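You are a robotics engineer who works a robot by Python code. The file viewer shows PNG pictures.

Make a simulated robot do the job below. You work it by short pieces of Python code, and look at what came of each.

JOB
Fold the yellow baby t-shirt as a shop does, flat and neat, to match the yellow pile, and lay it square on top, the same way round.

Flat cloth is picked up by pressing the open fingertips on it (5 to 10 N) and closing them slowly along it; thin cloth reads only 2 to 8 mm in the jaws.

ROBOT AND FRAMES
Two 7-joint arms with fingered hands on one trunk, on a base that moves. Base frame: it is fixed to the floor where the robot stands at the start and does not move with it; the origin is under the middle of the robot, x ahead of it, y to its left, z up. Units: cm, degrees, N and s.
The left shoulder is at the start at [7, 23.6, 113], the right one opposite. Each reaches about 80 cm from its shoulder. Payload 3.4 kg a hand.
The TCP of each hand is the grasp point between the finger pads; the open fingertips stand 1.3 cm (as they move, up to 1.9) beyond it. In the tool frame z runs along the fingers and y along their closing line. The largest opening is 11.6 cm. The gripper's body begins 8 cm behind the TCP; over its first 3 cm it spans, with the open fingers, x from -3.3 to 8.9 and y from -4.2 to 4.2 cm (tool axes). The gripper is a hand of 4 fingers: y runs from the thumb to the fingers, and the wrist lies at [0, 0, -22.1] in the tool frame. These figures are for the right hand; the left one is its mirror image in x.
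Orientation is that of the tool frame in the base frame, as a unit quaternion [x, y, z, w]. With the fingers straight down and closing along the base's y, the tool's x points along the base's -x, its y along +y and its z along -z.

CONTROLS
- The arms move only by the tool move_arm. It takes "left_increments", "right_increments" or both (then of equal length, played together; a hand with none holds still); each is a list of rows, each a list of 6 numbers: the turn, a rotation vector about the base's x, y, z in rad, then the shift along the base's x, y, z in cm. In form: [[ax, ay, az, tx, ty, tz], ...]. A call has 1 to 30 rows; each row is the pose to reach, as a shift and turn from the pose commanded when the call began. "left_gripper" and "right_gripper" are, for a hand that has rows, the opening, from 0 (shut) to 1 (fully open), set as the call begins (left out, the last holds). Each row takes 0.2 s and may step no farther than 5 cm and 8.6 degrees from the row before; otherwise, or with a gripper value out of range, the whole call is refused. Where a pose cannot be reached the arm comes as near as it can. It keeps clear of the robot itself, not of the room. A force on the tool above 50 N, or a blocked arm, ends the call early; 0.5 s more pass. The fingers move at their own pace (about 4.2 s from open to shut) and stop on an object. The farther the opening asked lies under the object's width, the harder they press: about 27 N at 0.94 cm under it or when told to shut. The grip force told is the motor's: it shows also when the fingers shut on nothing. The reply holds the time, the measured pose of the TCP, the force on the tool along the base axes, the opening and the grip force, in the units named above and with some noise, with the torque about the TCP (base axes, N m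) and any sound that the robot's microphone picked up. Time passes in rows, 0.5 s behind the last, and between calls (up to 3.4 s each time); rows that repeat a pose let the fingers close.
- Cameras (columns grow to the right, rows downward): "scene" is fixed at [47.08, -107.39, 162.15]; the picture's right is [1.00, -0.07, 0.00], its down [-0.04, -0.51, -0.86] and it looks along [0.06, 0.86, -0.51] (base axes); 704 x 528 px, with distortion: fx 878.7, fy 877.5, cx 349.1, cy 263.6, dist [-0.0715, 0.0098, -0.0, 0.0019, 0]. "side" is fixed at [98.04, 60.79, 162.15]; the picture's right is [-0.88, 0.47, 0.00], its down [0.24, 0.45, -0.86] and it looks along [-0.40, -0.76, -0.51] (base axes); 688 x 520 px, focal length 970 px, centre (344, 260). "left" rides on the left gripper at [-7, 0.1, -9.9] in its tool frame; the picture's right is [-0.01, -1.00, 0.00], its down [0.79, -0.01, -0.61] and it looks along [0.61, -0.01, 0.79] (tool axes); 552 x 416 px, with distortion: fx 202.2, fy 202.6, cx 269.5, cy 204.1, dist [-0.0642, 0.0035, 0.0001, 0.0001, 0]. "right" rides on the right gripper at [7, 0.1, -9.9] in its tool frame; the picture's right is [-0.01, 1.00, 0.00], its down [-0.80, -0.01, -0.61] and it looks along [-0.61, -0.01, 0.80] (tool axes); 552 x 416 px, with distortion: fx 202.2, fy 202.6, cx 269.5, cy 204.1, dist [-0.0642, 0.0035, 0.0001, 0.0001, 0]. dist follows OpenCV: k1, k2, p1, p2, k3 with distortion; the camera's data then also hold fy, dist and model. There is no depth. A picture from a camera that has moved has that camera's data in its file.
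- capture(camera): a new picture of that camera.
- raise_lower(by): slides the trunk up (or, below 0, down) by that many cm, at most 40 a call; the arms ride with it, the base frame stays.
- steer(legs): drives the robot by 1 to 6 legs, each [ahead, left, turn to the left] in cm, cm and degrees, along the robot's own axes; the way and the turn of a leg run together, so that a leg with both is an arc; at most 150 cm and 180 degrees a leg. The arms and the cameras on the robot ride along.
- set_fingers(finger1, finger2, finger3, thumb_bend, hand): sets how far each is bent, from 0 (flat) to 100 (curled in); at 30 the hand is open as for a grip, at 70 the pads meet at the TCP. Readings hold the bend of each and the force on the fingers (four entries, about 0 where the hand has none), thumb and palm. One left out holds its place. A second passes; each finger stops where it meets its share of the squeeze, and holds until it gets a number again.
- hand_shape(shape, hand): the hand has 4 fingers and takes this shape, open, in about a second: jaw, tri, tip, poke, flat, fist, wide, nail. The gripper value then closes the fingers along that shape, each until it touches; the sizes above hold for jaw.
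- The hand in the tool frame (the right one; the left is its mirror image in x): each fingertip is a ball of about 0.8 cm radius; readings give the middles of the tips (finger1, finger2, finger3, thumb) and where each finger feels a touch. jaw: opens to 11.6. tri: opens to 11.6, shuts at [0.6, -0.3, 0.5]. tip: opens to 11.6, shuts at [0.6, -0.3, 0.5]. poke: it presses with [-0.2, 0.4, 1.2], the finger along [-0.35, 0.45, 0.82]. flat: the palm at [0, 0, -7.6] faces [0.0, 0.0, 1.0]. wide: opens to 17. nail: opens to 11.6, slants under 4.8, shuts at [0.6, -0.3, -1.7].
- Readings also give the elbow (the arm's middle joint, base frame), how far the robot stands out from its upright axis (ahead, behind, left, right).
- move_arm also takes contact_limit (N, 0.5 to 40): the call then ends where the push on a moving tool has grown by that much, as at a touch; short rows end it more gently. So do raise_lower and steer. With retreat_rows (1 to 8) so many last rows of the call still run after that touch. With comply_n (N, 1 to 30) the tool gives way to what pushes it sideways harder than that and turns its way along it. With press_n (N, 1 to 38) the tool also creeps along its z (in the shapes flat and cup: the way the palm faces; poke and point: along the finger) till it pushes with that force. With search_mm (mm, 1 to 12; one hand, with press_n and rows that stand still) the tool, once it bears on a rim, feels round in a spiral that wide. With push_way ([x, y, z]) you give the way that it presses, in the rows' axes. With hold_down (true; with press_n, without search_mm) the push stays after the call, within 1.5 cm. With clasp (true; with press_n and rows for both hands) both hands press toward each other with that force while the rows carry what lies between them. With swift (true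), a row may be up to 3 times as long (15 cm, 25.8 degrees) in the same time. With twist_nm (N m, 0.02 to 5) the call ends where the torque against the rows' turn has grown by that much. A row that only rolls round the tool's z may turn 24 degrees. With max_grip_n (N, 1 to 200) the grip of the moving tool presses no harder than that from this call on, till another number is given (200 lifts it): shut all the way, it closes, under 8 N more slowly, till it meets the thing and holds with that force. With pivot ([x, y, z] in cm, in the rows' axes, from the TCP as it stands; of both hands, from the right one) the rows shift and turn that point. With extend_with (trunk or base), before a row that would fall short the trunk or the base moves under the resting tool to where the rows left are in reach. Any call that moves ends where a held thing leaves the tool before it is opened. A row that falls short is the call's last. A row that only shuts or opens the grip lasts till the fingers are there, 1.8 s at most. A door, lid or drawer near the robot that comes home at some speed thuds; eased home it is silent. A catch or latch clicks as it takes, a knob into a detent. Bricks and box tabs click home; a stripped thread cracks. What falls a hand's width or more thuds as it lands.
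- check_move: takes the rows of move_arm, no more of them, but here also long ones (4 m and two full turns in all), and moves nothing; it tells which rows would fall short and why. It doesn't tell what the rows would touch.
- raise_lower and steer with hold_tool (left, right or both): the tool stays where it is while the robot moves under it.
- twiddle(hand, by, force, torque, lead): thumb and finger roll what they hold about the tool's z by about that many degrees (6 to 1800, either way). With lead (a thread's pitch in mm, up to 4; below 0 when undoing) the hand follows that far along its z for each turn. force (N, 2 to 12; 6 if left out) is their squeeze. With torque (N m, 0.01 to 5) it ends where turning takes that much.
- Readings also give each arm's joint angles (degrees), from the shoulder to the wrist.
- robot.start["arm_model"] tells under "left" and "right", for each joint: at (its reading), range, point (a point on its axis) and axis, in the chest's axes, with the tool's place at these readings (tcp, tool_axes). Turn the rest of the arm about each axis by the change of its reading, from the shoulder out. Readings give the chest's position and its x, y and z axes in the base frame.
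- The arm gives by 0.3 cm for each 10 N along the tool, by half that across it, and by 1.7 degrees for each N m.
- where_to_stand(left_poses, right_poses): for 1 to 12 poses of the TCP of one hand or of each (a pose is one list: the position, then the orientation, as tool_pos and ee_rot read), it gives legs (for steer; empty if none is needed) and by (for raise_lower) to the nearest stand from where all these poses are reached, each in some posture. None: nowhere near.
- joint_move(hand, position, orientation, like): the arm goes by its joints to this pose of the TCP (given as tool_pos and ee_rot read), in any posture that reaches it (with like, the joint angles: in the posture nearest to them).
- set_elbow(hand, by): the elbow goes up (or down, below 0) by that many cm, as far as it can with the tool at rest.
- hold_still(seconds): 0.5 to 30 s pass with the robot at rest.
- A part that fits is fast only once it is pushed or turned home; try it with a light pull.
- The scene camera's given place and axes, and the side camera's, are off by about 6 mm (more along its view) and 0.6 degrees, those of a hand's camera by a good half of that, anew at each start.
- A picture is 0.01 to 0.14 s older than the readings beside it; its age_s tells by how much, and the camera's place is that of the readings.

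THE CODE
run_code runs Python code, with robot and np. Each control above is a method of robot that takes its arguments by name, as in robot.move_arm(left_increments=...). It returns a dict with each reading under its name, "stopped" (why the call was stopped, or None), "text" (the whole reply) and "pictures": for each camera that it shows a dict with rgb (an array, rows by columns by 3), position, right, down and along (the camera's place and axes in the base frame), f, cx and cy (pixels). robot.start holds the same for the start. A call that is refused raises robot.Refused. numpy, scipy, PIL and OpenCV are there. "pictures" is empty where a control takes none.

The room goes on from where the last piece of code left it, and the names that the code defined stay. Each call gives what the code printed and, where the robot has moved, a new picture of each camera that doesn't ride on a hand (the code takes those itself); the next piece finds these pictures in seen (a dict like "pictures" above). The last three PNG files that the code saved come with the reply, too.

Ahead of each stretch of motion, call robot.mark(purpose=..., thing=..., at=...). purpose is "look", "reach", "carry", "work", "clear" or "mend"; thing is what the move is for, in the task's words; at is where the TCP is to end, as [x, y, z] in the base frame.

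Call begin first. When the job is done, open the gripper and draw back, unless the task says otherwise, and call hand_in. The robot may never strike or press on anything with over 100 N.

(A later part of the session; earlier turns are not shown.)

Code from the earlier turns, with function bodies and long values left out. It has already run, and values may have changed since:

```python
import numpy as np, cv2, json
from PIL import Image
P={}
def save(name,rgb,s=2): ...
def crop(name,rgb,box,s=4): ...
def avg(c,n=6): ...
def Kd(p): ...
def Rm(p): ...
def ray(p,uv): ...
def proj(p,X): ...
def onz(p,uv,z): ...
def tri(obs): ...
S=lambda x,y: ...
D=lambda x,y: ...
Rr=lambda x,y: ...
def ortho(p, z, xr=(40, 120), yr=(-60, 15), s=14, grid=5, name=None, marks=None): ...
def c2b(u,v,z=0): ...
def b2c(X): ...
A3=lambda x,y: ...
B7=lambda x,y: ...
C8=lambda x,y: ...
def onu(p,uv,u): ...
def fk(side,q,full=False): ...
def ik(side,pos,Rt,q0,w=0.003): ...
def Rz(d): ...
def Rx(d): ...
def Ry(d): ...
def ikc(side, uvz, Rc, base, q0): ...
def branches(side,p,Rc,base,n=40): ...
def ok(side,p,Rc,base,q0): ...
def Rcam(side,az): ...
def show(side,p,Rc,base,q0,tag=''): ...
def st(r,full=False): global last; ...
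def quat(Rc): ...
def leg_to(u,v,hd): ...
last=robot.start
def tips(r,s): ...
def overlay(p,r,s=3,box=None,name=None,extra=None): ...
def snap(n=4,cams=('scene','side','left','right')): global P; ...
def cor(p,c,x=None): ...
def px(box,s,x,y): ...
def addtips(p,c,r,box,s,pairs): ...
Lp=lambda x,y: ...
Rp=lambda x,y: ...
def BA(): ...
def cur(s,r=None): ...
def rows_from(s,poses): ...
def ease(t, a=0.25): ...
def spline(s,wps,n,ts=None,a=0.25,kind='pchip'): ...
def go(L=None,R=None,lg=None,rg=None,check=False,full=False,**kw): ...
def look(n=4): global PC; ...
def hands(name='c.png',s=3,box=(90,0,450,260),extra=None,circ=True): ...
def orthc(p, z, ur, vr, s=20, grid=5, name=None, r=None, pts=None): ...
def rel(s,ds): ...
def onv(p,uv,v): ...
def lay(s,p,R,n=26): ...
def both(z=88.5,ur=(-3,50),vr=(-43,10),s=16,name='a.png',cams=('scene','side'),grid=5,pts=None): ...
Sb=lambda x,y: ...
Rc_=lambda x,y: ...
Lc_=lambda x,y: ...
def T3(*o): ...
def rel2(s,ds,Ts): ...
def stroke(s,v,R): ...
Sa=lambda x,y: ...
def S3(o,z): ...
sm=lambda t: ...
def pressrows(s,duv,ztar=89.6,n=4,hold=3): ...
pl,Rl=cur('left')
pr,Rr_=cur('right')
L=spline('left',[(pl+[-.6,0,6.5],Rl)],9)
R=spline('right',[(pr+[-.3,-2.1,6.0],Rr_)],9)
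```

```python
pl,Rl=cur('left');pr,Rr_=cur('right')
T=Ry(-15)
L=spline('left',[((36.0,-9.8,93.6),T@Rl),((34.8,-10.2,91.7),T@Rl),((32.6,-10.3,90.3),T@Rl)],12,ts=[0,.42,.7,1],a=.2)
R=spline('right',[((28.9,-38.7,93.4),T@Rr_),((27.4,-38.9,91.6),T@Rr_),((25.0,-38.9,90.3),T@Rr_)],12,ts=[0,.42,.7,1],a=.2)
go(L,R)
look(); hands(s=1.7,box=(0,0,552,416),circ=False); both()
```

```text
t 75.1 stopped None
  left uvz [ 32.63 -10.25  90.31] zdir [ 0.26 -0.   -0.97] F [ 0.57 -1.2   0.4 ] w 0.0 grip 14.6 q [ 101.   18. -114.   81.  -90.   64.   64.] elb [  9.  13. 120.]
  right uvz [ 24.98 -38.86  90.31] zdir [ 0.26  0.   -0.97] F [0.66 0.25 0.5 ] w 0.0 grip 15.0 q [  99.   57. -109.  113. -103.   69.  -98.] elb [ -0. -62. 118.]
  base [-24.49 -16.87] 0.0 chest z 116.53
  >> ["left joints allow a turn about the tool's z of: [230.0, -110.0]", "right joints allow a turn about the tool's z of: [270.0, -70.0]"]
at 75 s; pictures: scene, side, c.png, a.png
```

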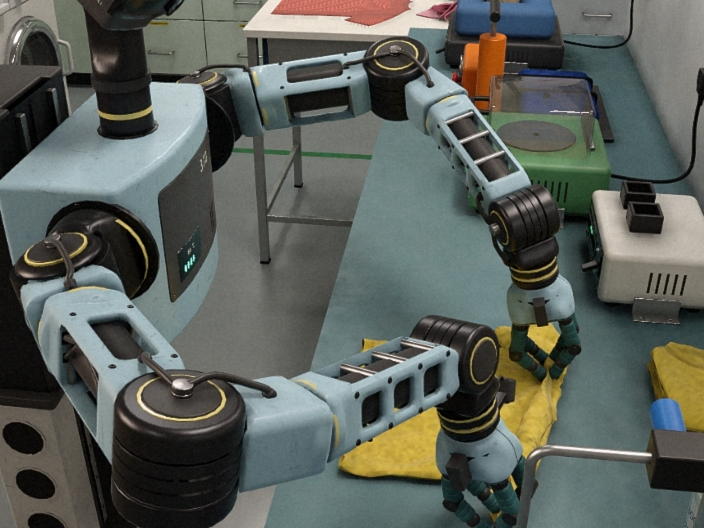

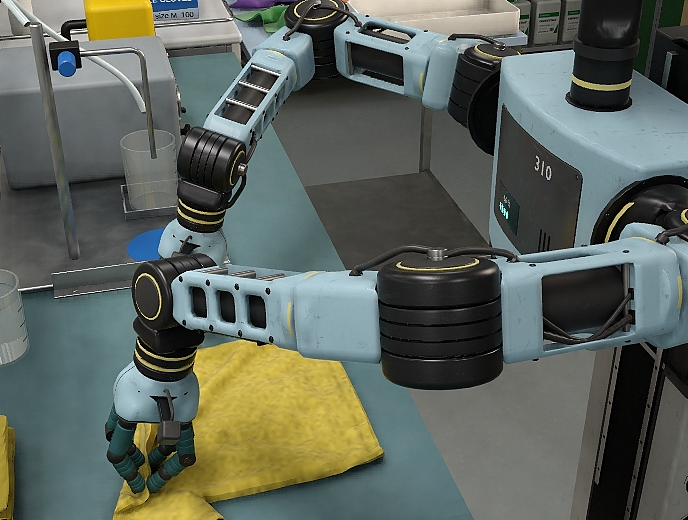

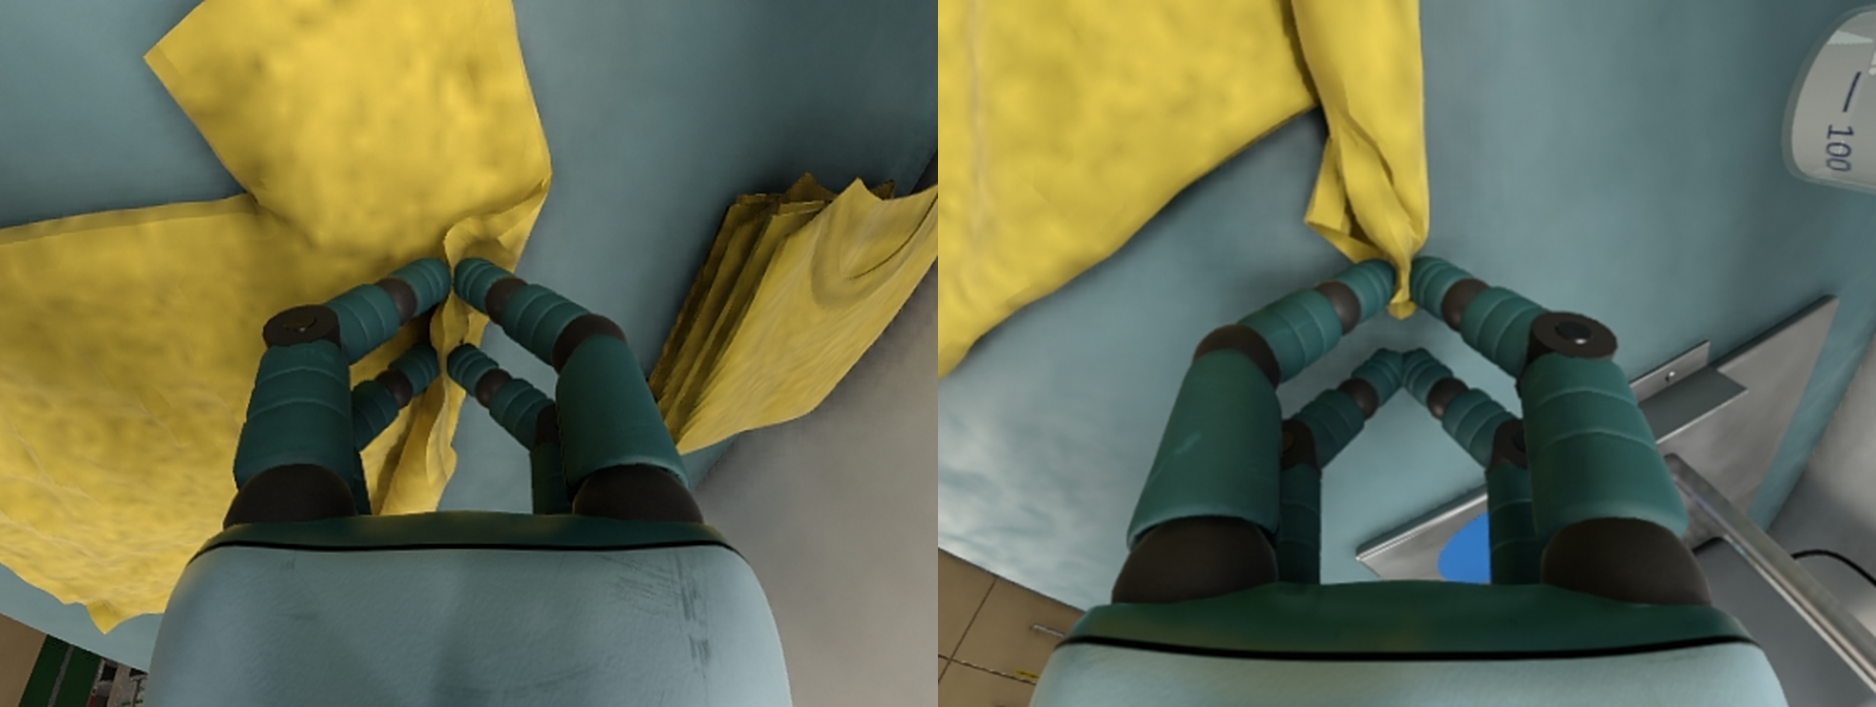

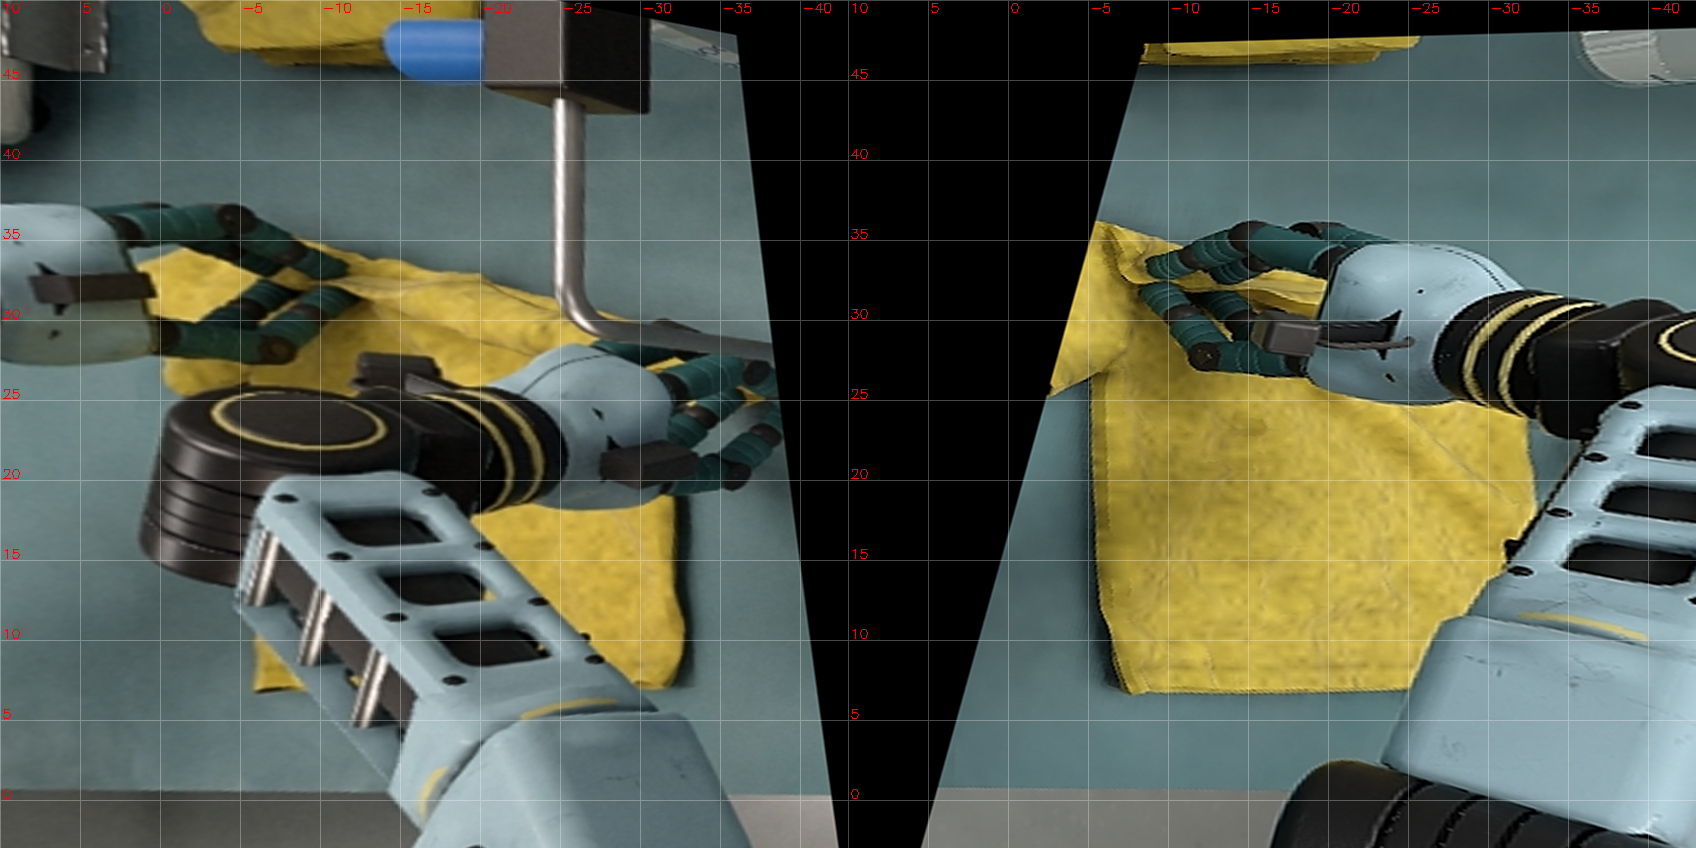

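```python
pl,Rl=cur('left');pr,Rr_=cur('right')
L=spline('left',[((34.3,-10.8,92.2),Rl),((38.3,-11.9,92.2),Rl),((38.5,-12.0,90.9),Rl)],13,ts=[0,.3,.75,1],a=.2)
R=spline('right',[((26.5,-39.3,92.2),Rr_),((30.0,-40.4,92.2),Rr_),((30.2,-40.5,90.9),Rr_)],13,ts=[0,.3,.75,1],a=.2)
r=go(L,R,check=True)
if 'every row is in reach' in r['text']:
    go(L,R)
    look(); hands(s=1.7,box=(0,0,552,416),circ=False); both()
```

```text
every row is in reach
left fingertips at the last pose, as now bent (base frame): [[86.0, -18.0, 90.1], [84.8, -21.6, 90.1], [86.4, -21.9, 90.6], [87.4, -18.4, 90.4]]
right fingertips at the last pose, as now bent (base frame): [[74.1, -45.0, 90.7], [71.7, -47.9, 90.3], [70.9, -47.4, 90.1], [72.7, -44.1, 90.5]]
t 78.2 stopped None
  left uvz [ 38.48 -12.04  90.89] zdir [ 0.26 -0.   -0.97] F [ 0.42 -1.44  0.1 ] w 0.0 grip 14.9 q [  96.    7. -110.   56.  -86.   67.   50.] elb [ 10.   8. 118.]
  right uvz [ 30.21 -40.52  90.89] zdir [ 0.26  0.   -0.97] F [1.1  0.14 0.5 ] w 0.0 grip 15.2 q [  98.   52. -107.   99.  -98.   68. -108.] elb [  1. -60. 118.]
  base [-24.49 -16.87] 0.0 chest z 116.53
  >> ["left joints allow a turn about the tool's z of: [220.0, -120.0]", "right joints allow a turn about the tool's z of: [280.0, -60.0]"]
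at 78 s; pictures: scene, side, c.png, a.png
```

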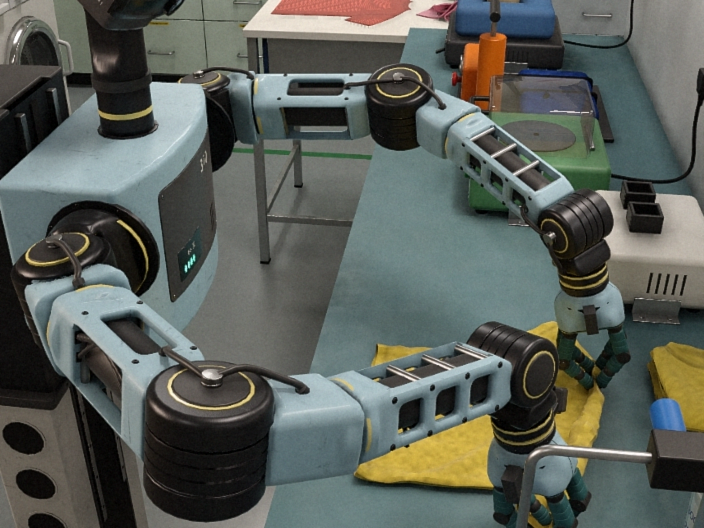

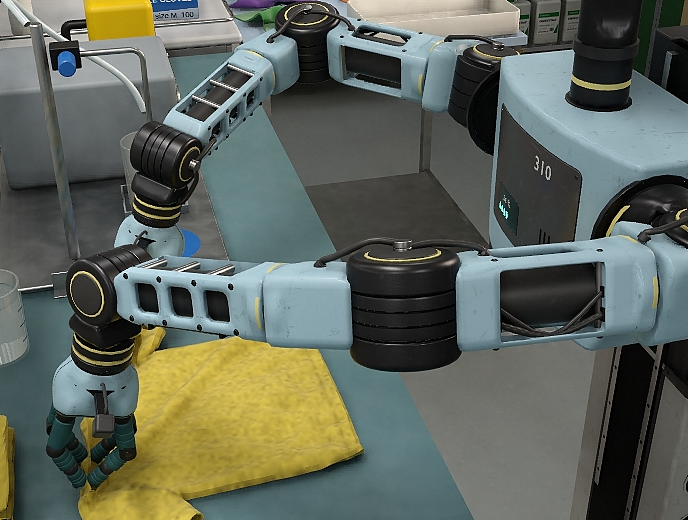

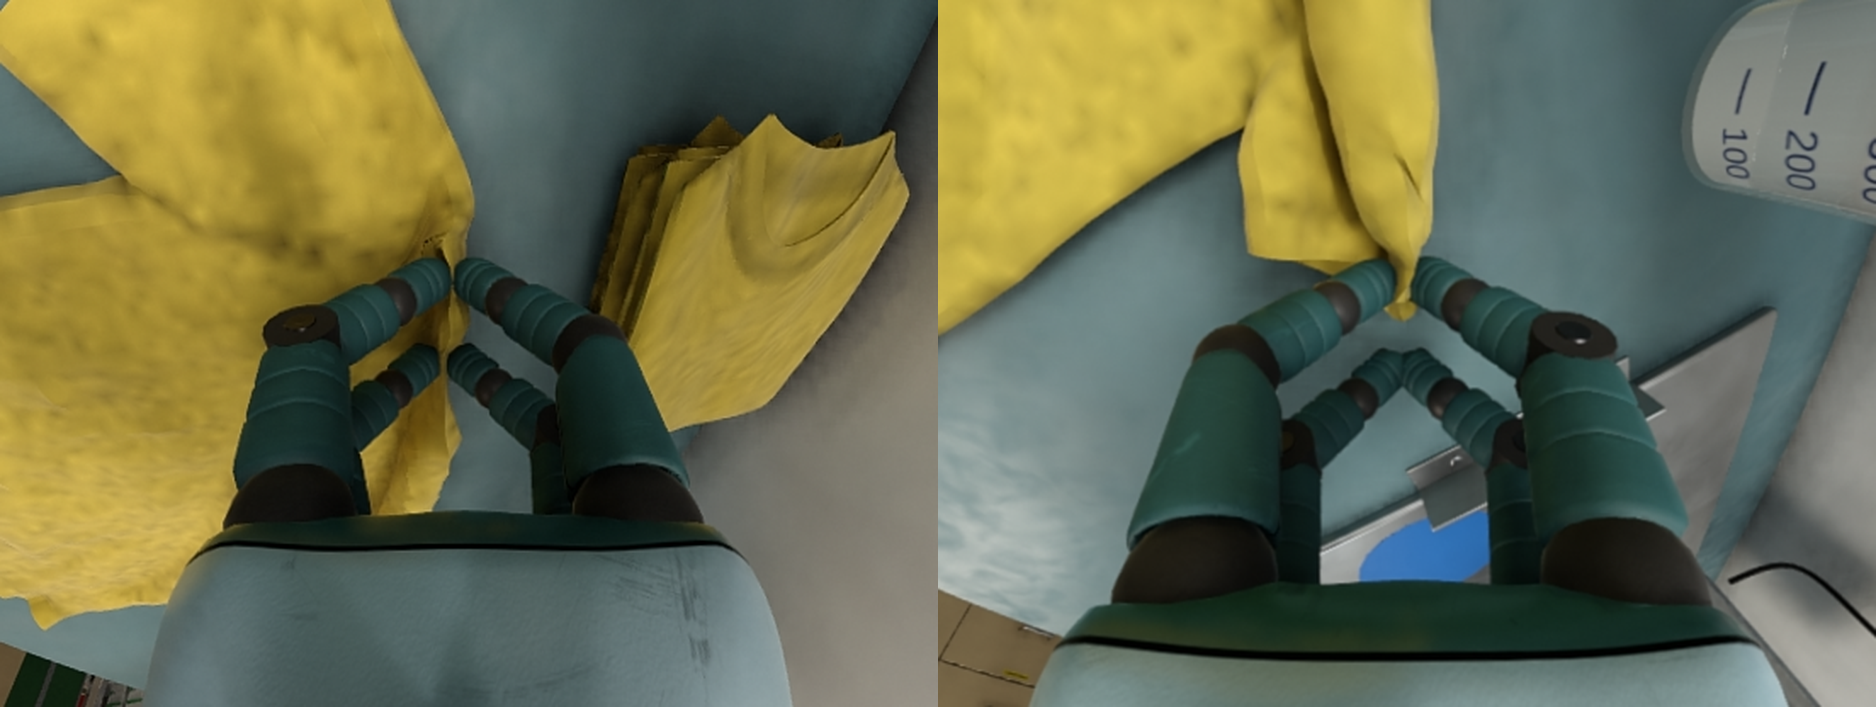

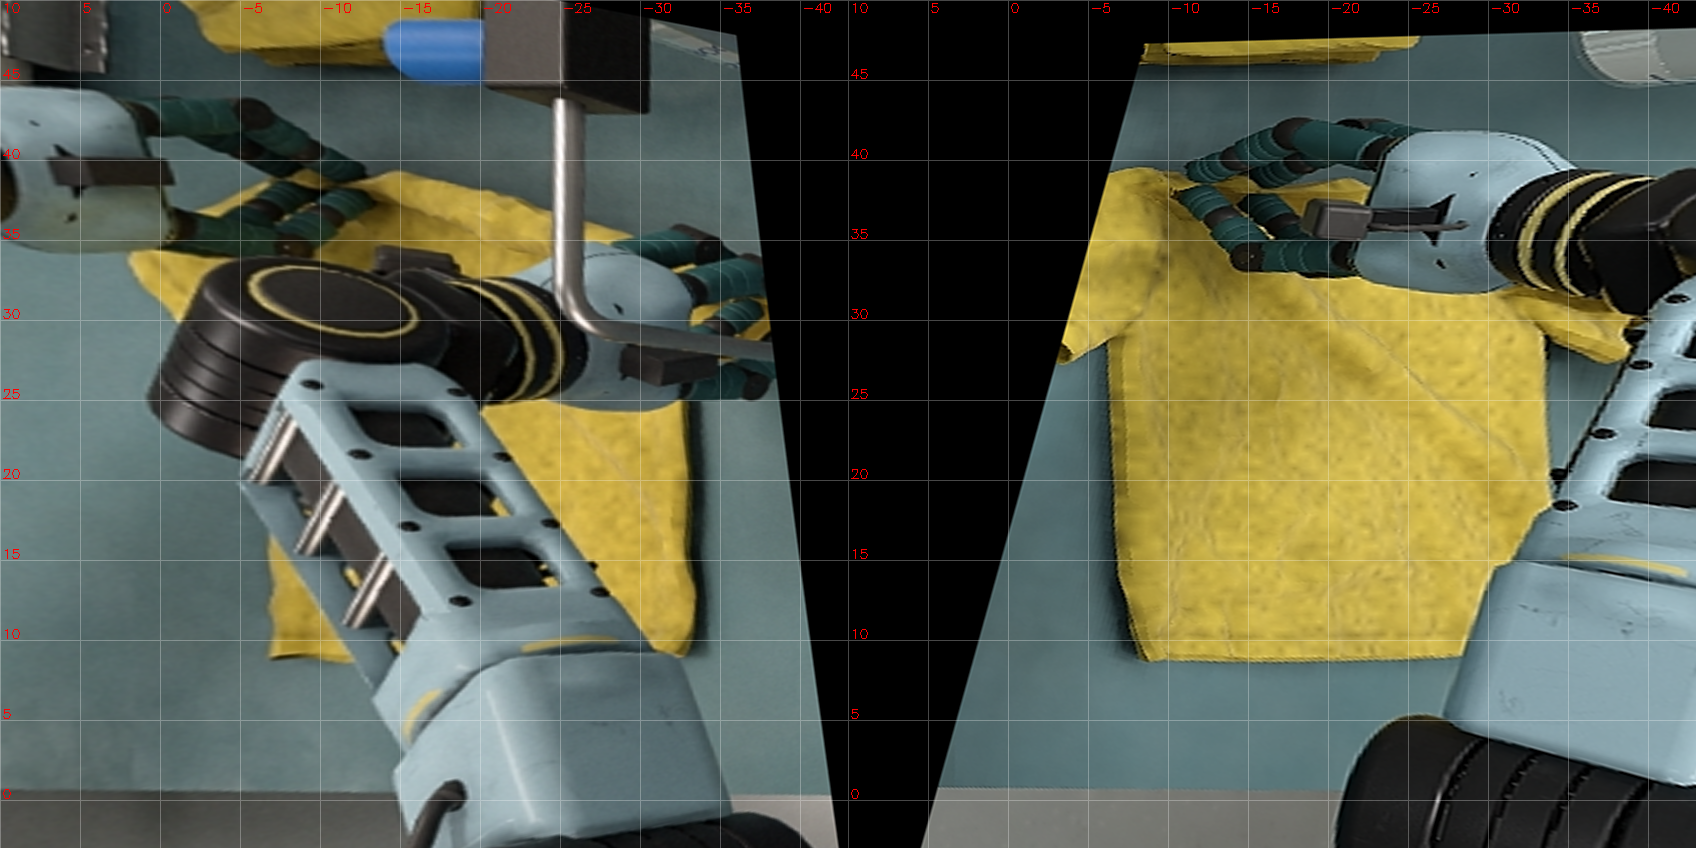

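```python
crop('a.png',P['left']['rgb'],(190,150,340,310),7)
crop('b.png',P['scene']['rgb'],(535,330,640,470),9)
crop('c.png',P['side']['rgb'],(40,400,150,520),9)
```

```text
at 78 s; pictures: a.png, b.png, c.png
```

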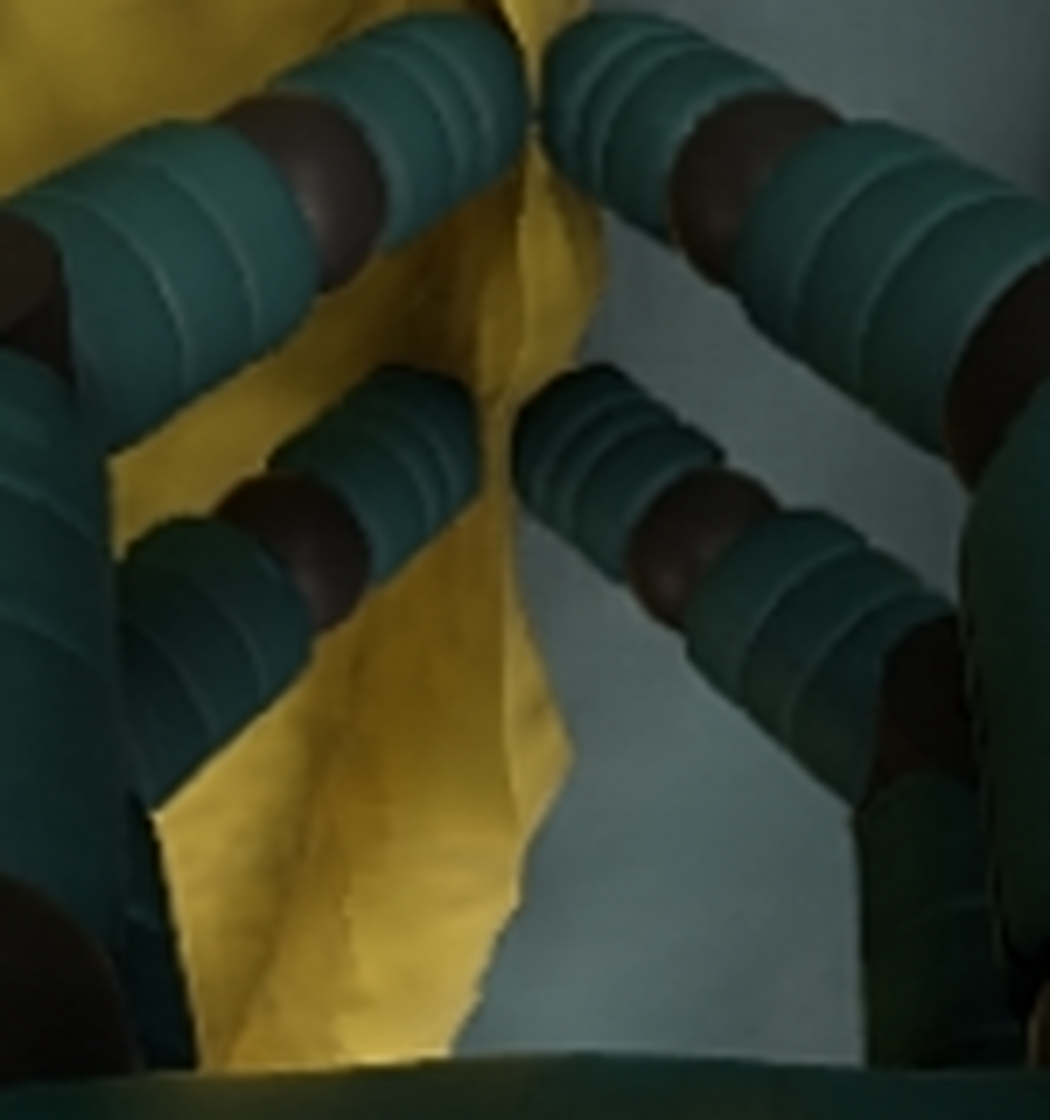

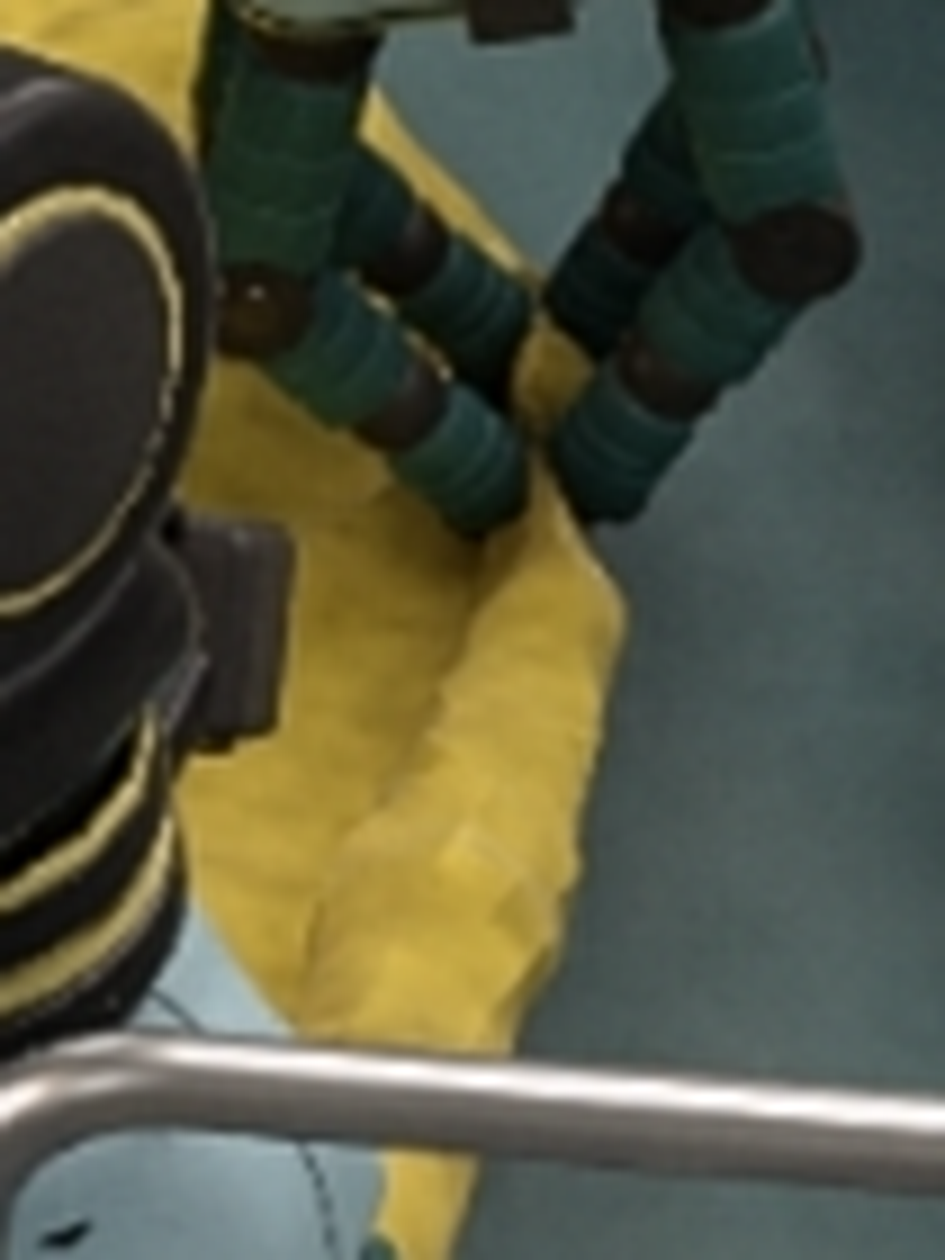

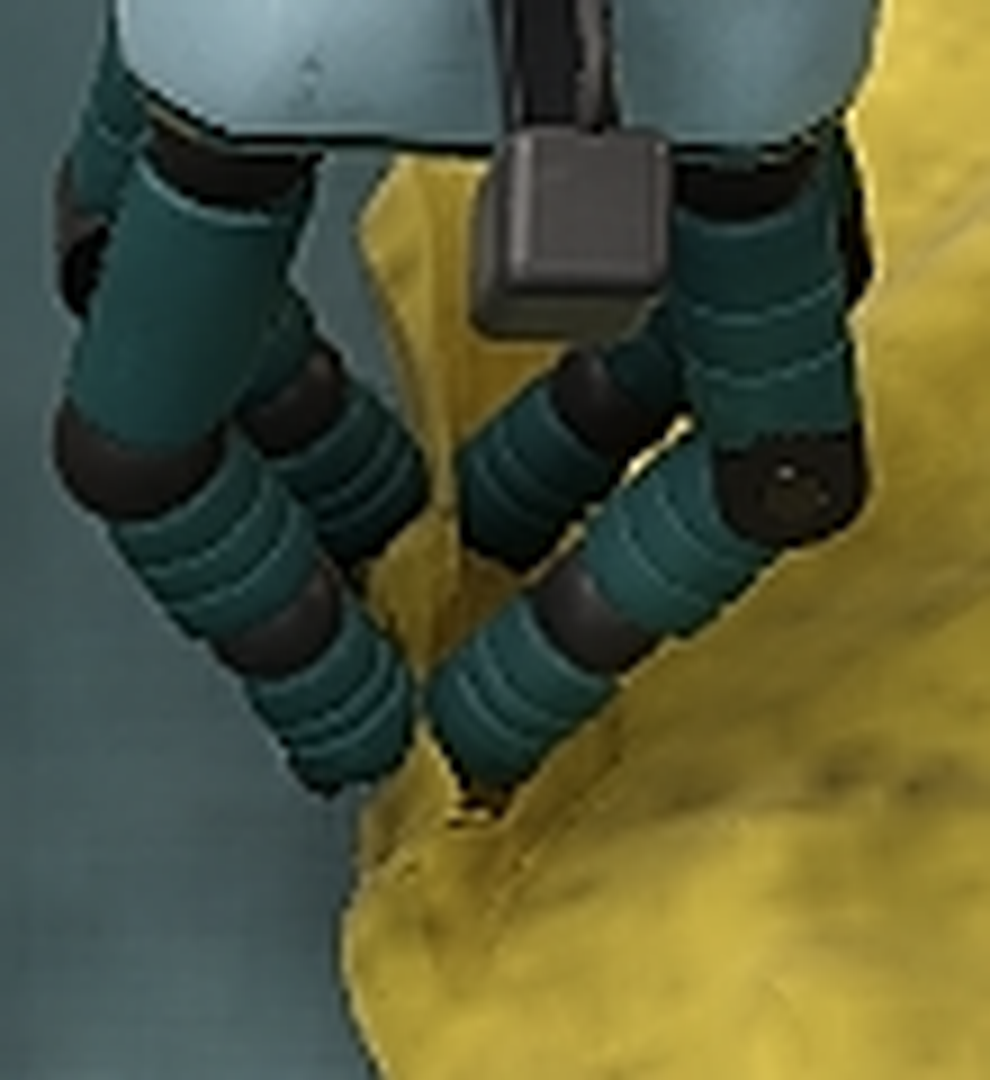

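```python
La=lambda x,y:(PC['left'],px((190,150),7,x,y));Sb_=lambda x,y:(PC['scene'],px((535,330),9,x,y));Dc=lambda x,y:(PC['side'],px((40,400),9,x,y))
print('corner',T3(La(572,755),Sb_(627,615),Dc(360,225)),T3(La(572,755),Dc(360,225)))
for b in [(627,615),(600,740),(580,870),(560,950)]:
    print(b,T3(La(572,755),Sb_(*b)),T3(Dc(360,225),Sb_(*b)))
print('left tip',T3(La(605,250),Sb_(590,370),Dc(360,590)))
for a in [(520,900),(485,990),(450,1055)]:
    print(a,[S3(La(*a),z) for z in (88.3,89.5,90.5)])
for b in [(600,740),(580,870),(560,950),(515,1050)]:
    print(b,[S3(Sb_(*b),z) for z in (88.3,89.5,90.5)])
```

```text
corner (array([ 38.62, -18.08,  91.02]), [0.13, 0.03, 0.11]) (array([ 38.73, -18.9 ,  90.38]), [0.1, 0.1])
(627, 615) (array([ 38.62, -17.99,  90.95]), [0.05, 0.05]) (array([ 38.63, -18.16,  91.11]), [0.0, 0.0])
(600, 740) (array([ 38.6 , -19.32,  89.88]), [0.28, 0.28]) (array([ 38.52, -19.5 ,  89.97]), [0.22, 0.22])
(580, 870) (array([ 38.64, -20.71,  88.78]), [0.57, 0.57]) (array([ 38.45, -20.88,  88.82]), [0.4, 0.4])
(560, 950) (array([ 38.61, -21.56,  88.11]), [0.79, 0.79]) (array([ 38.36, -21.73,  88.1 ]), [0.56, 0.56])
left tip (array([ 38.89, -11.76,  90.54]), [0.26, 0.07, 0.27])
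(520, 900) [array([ 38.59, -25.05,  88.3 ]), array([ 38.3 , -23.08,  89.5 ]), array([ 38.06, -21.44,  90.5 ])]
(485, 990) [array([ 37.97, -27.56,  88.3 ]), array([ 37.74, -25.35,  89.5 ]), array([ 37.55, -23.51,  90.5 ])]
(450, 1055) [array([ 37.29, -29.52,  88.3 ]), array([ 37.12, -27.12,  89.5 ]), array([ 36.99, -25.12,  90.5 ])]
(600, 740) [array([ 38.74, -17.52,  88.3 ]), array([ 38.42, -18.96,  89.5 ]), array([ 38.14, -20.16,  90.5 ])]
(580, 870) [array([ 38.18, -20.34,  88.3 ]), array([ 37.86, -21.74,  89.5 ]), array([ 37.6, -22.9,  90.5])]
(560, 950) [array([ 37.74, -22.03,  88.3 ]), array([ 37.43, -23.4 ,  89.5 ]), array([ 37.17, -24.54,  90.5 ])]
(515, 1050) [array([ 36.93, -24.12,  88.3 ]), array([ 36.64, -25.46,  89.5 ]), array([ 36.39, -26.57,  90.5 ])]
at 78 s; pictures: none, as the robot has not moved
```

```python
pl,Rl=cur('left');pr,Rr_=cur('right')
L=spline('left',[(pl+[-2.3,0,-.55],Rl)],5);R=spline('right',[(pr+[-1.2,0.3,-.5],Rr_)],5)
go(L,R)
robot.mark(purpose='clear',thing='collar and cuff of the t-shirt',at=c2b(34,-12,103).tolist())
ds=[(0,0,0),(0,0,0),(0,0,.1),(0,0,.3),(0,0,.8),(0,0,1.8),(-.2,0,3.5),(-.6,0,6),(-1.2,0,9),(-1.8,0,11.5),(-2,0,12.5)]
go(rel('left',ds),rel('right',ds),lg=0.25,rg=0.25)
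look(); hands(s=1.7,box=(0,0,552,416),circ=False); both()
```

```text
t 79.6 stopped None
  left uvz [ 36.16 -11.98  90.35] zdir [ 0.26 -0.   -0.97] F [ 1.  -0.8  0.1] w 0.0 grip 14.9 q [  98.   11. -112.   66.  -88.   66.   56.] elb [ 10.  10. 119.]
  right uvz [ 28.99 -40.16  90.33] zdir [ 0.26  0.   -0.97] F [ 1.07 -0.68  0.8 ] w 0.0 grip 14.4 q [  97.   53. -107.  102. -100.   68. -105.] elb [  1. -60. 118.]
  base [-24.49 -16.87] 0.0 chest z 116.53
  >> ["left joints allow a turn about the tool's z of: [220.0, -120.0]", "right joints allow a turn about the tool's z of: [280.0, -60.0]"]
t 83.0 stopped None
  left uvz [ 34.12 -11.97 102.81] zdir [ 0.26 -0.   -0.97] F [ 0.4  -0.42 -0.4 ] w 3.01 grip 0.1 q [ 110.   15. -105.   72.  -82.   78.   56.] elb [  8.  11. 125.]
  right uvz [ 27.06 -40.21 102.88] zdir [ 0.26  0.   -0.97] F [ 0.51 -0.91  0.4 ] w 2.88 grip 0.1 q [ 108.   56.  -98.  106.  -90.   84. -107.] elb [ -1. -61. 122.]
  base [-24.49 -16.87] 0.0 chest z 116.53
  >> ["left joints allow a turn about the tool's z of: [220.0, -120.0]", "right joints allow a turn about the tool's z of: [280.0, -60.0]"]
at 83 s; pictures: scene, side, c.png, a.png
```

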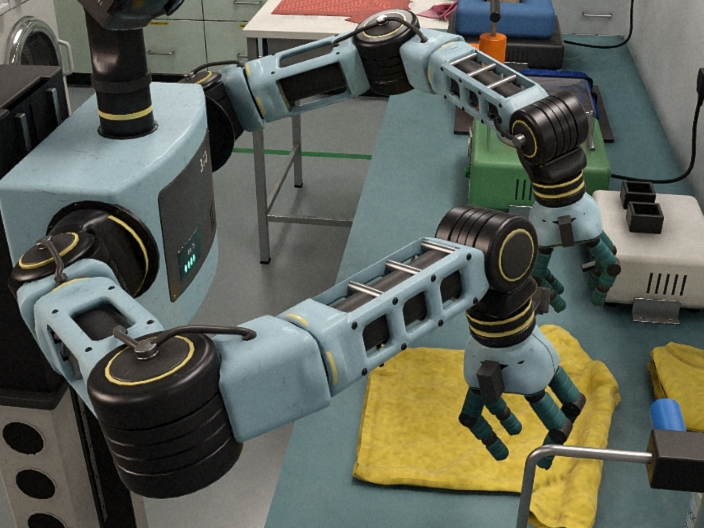

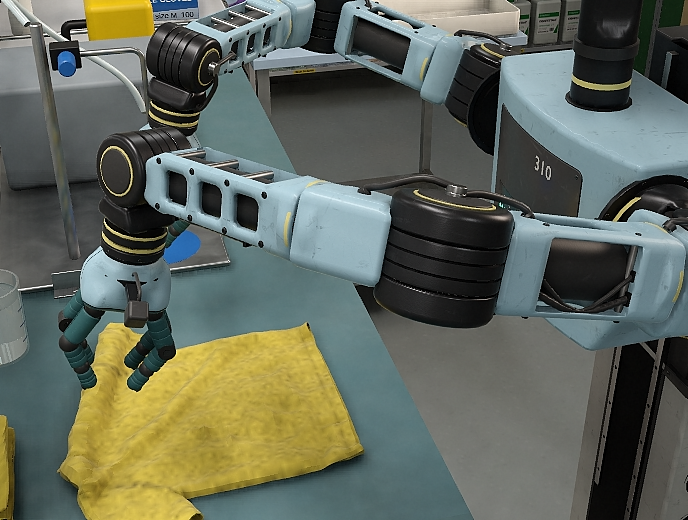

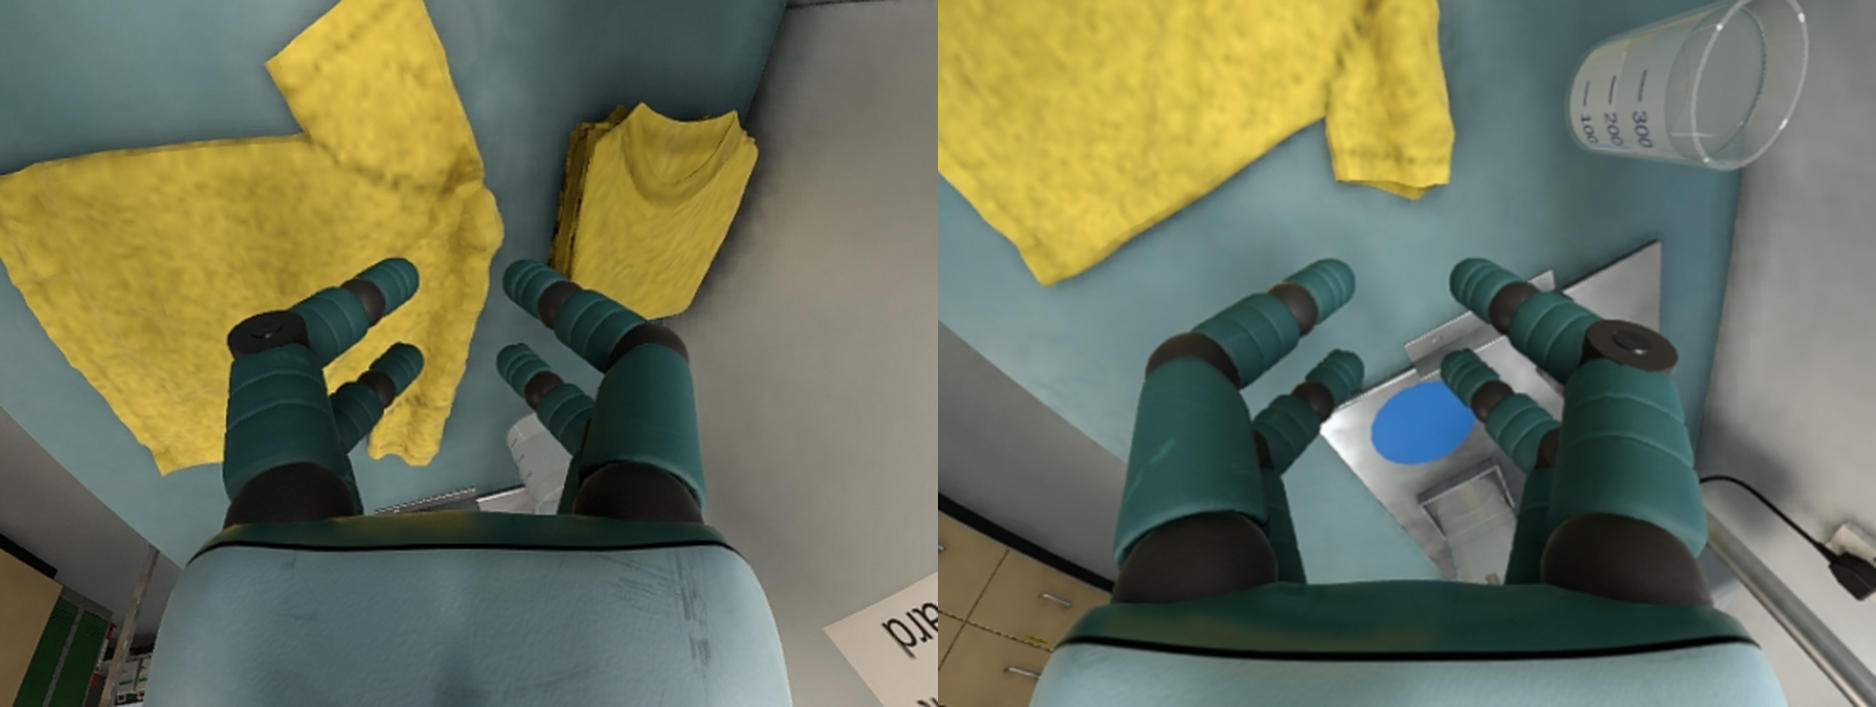

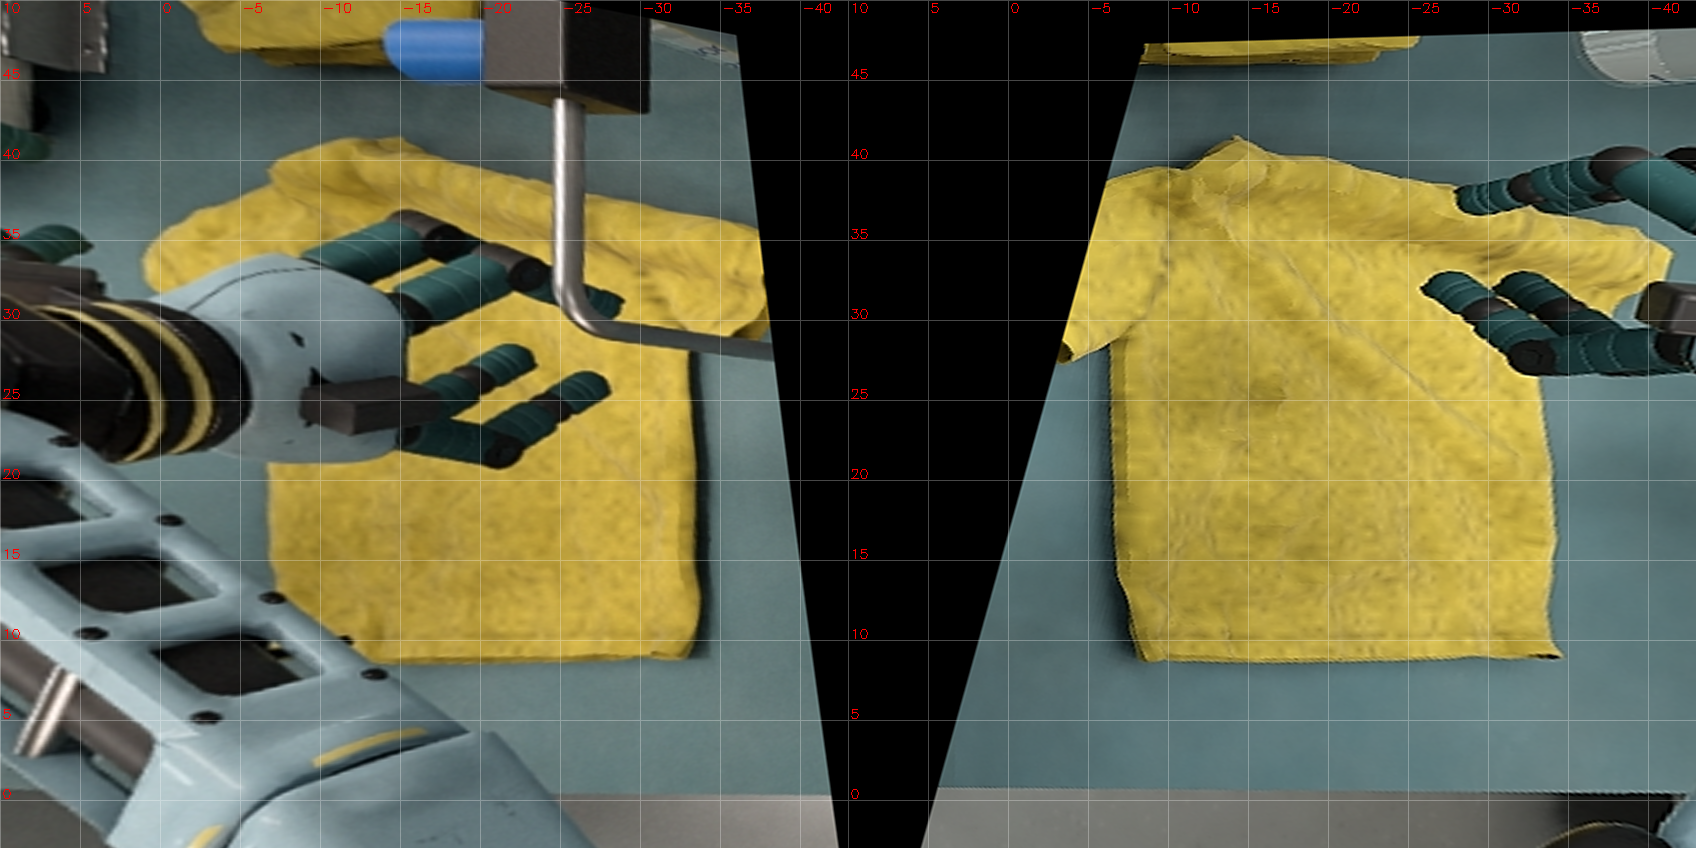

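```python
crop('a.png',P['left']['rgb'],(200,70,330,290),6.5)
crop('b.png',P['scene']['rgb'],(520,335,640,528),7)
crop('c.png',P['side']['rgb'],(45,310,175,520),6.5)
```

```text
at 83 s; pictures: a.png, b.png, c.png
```

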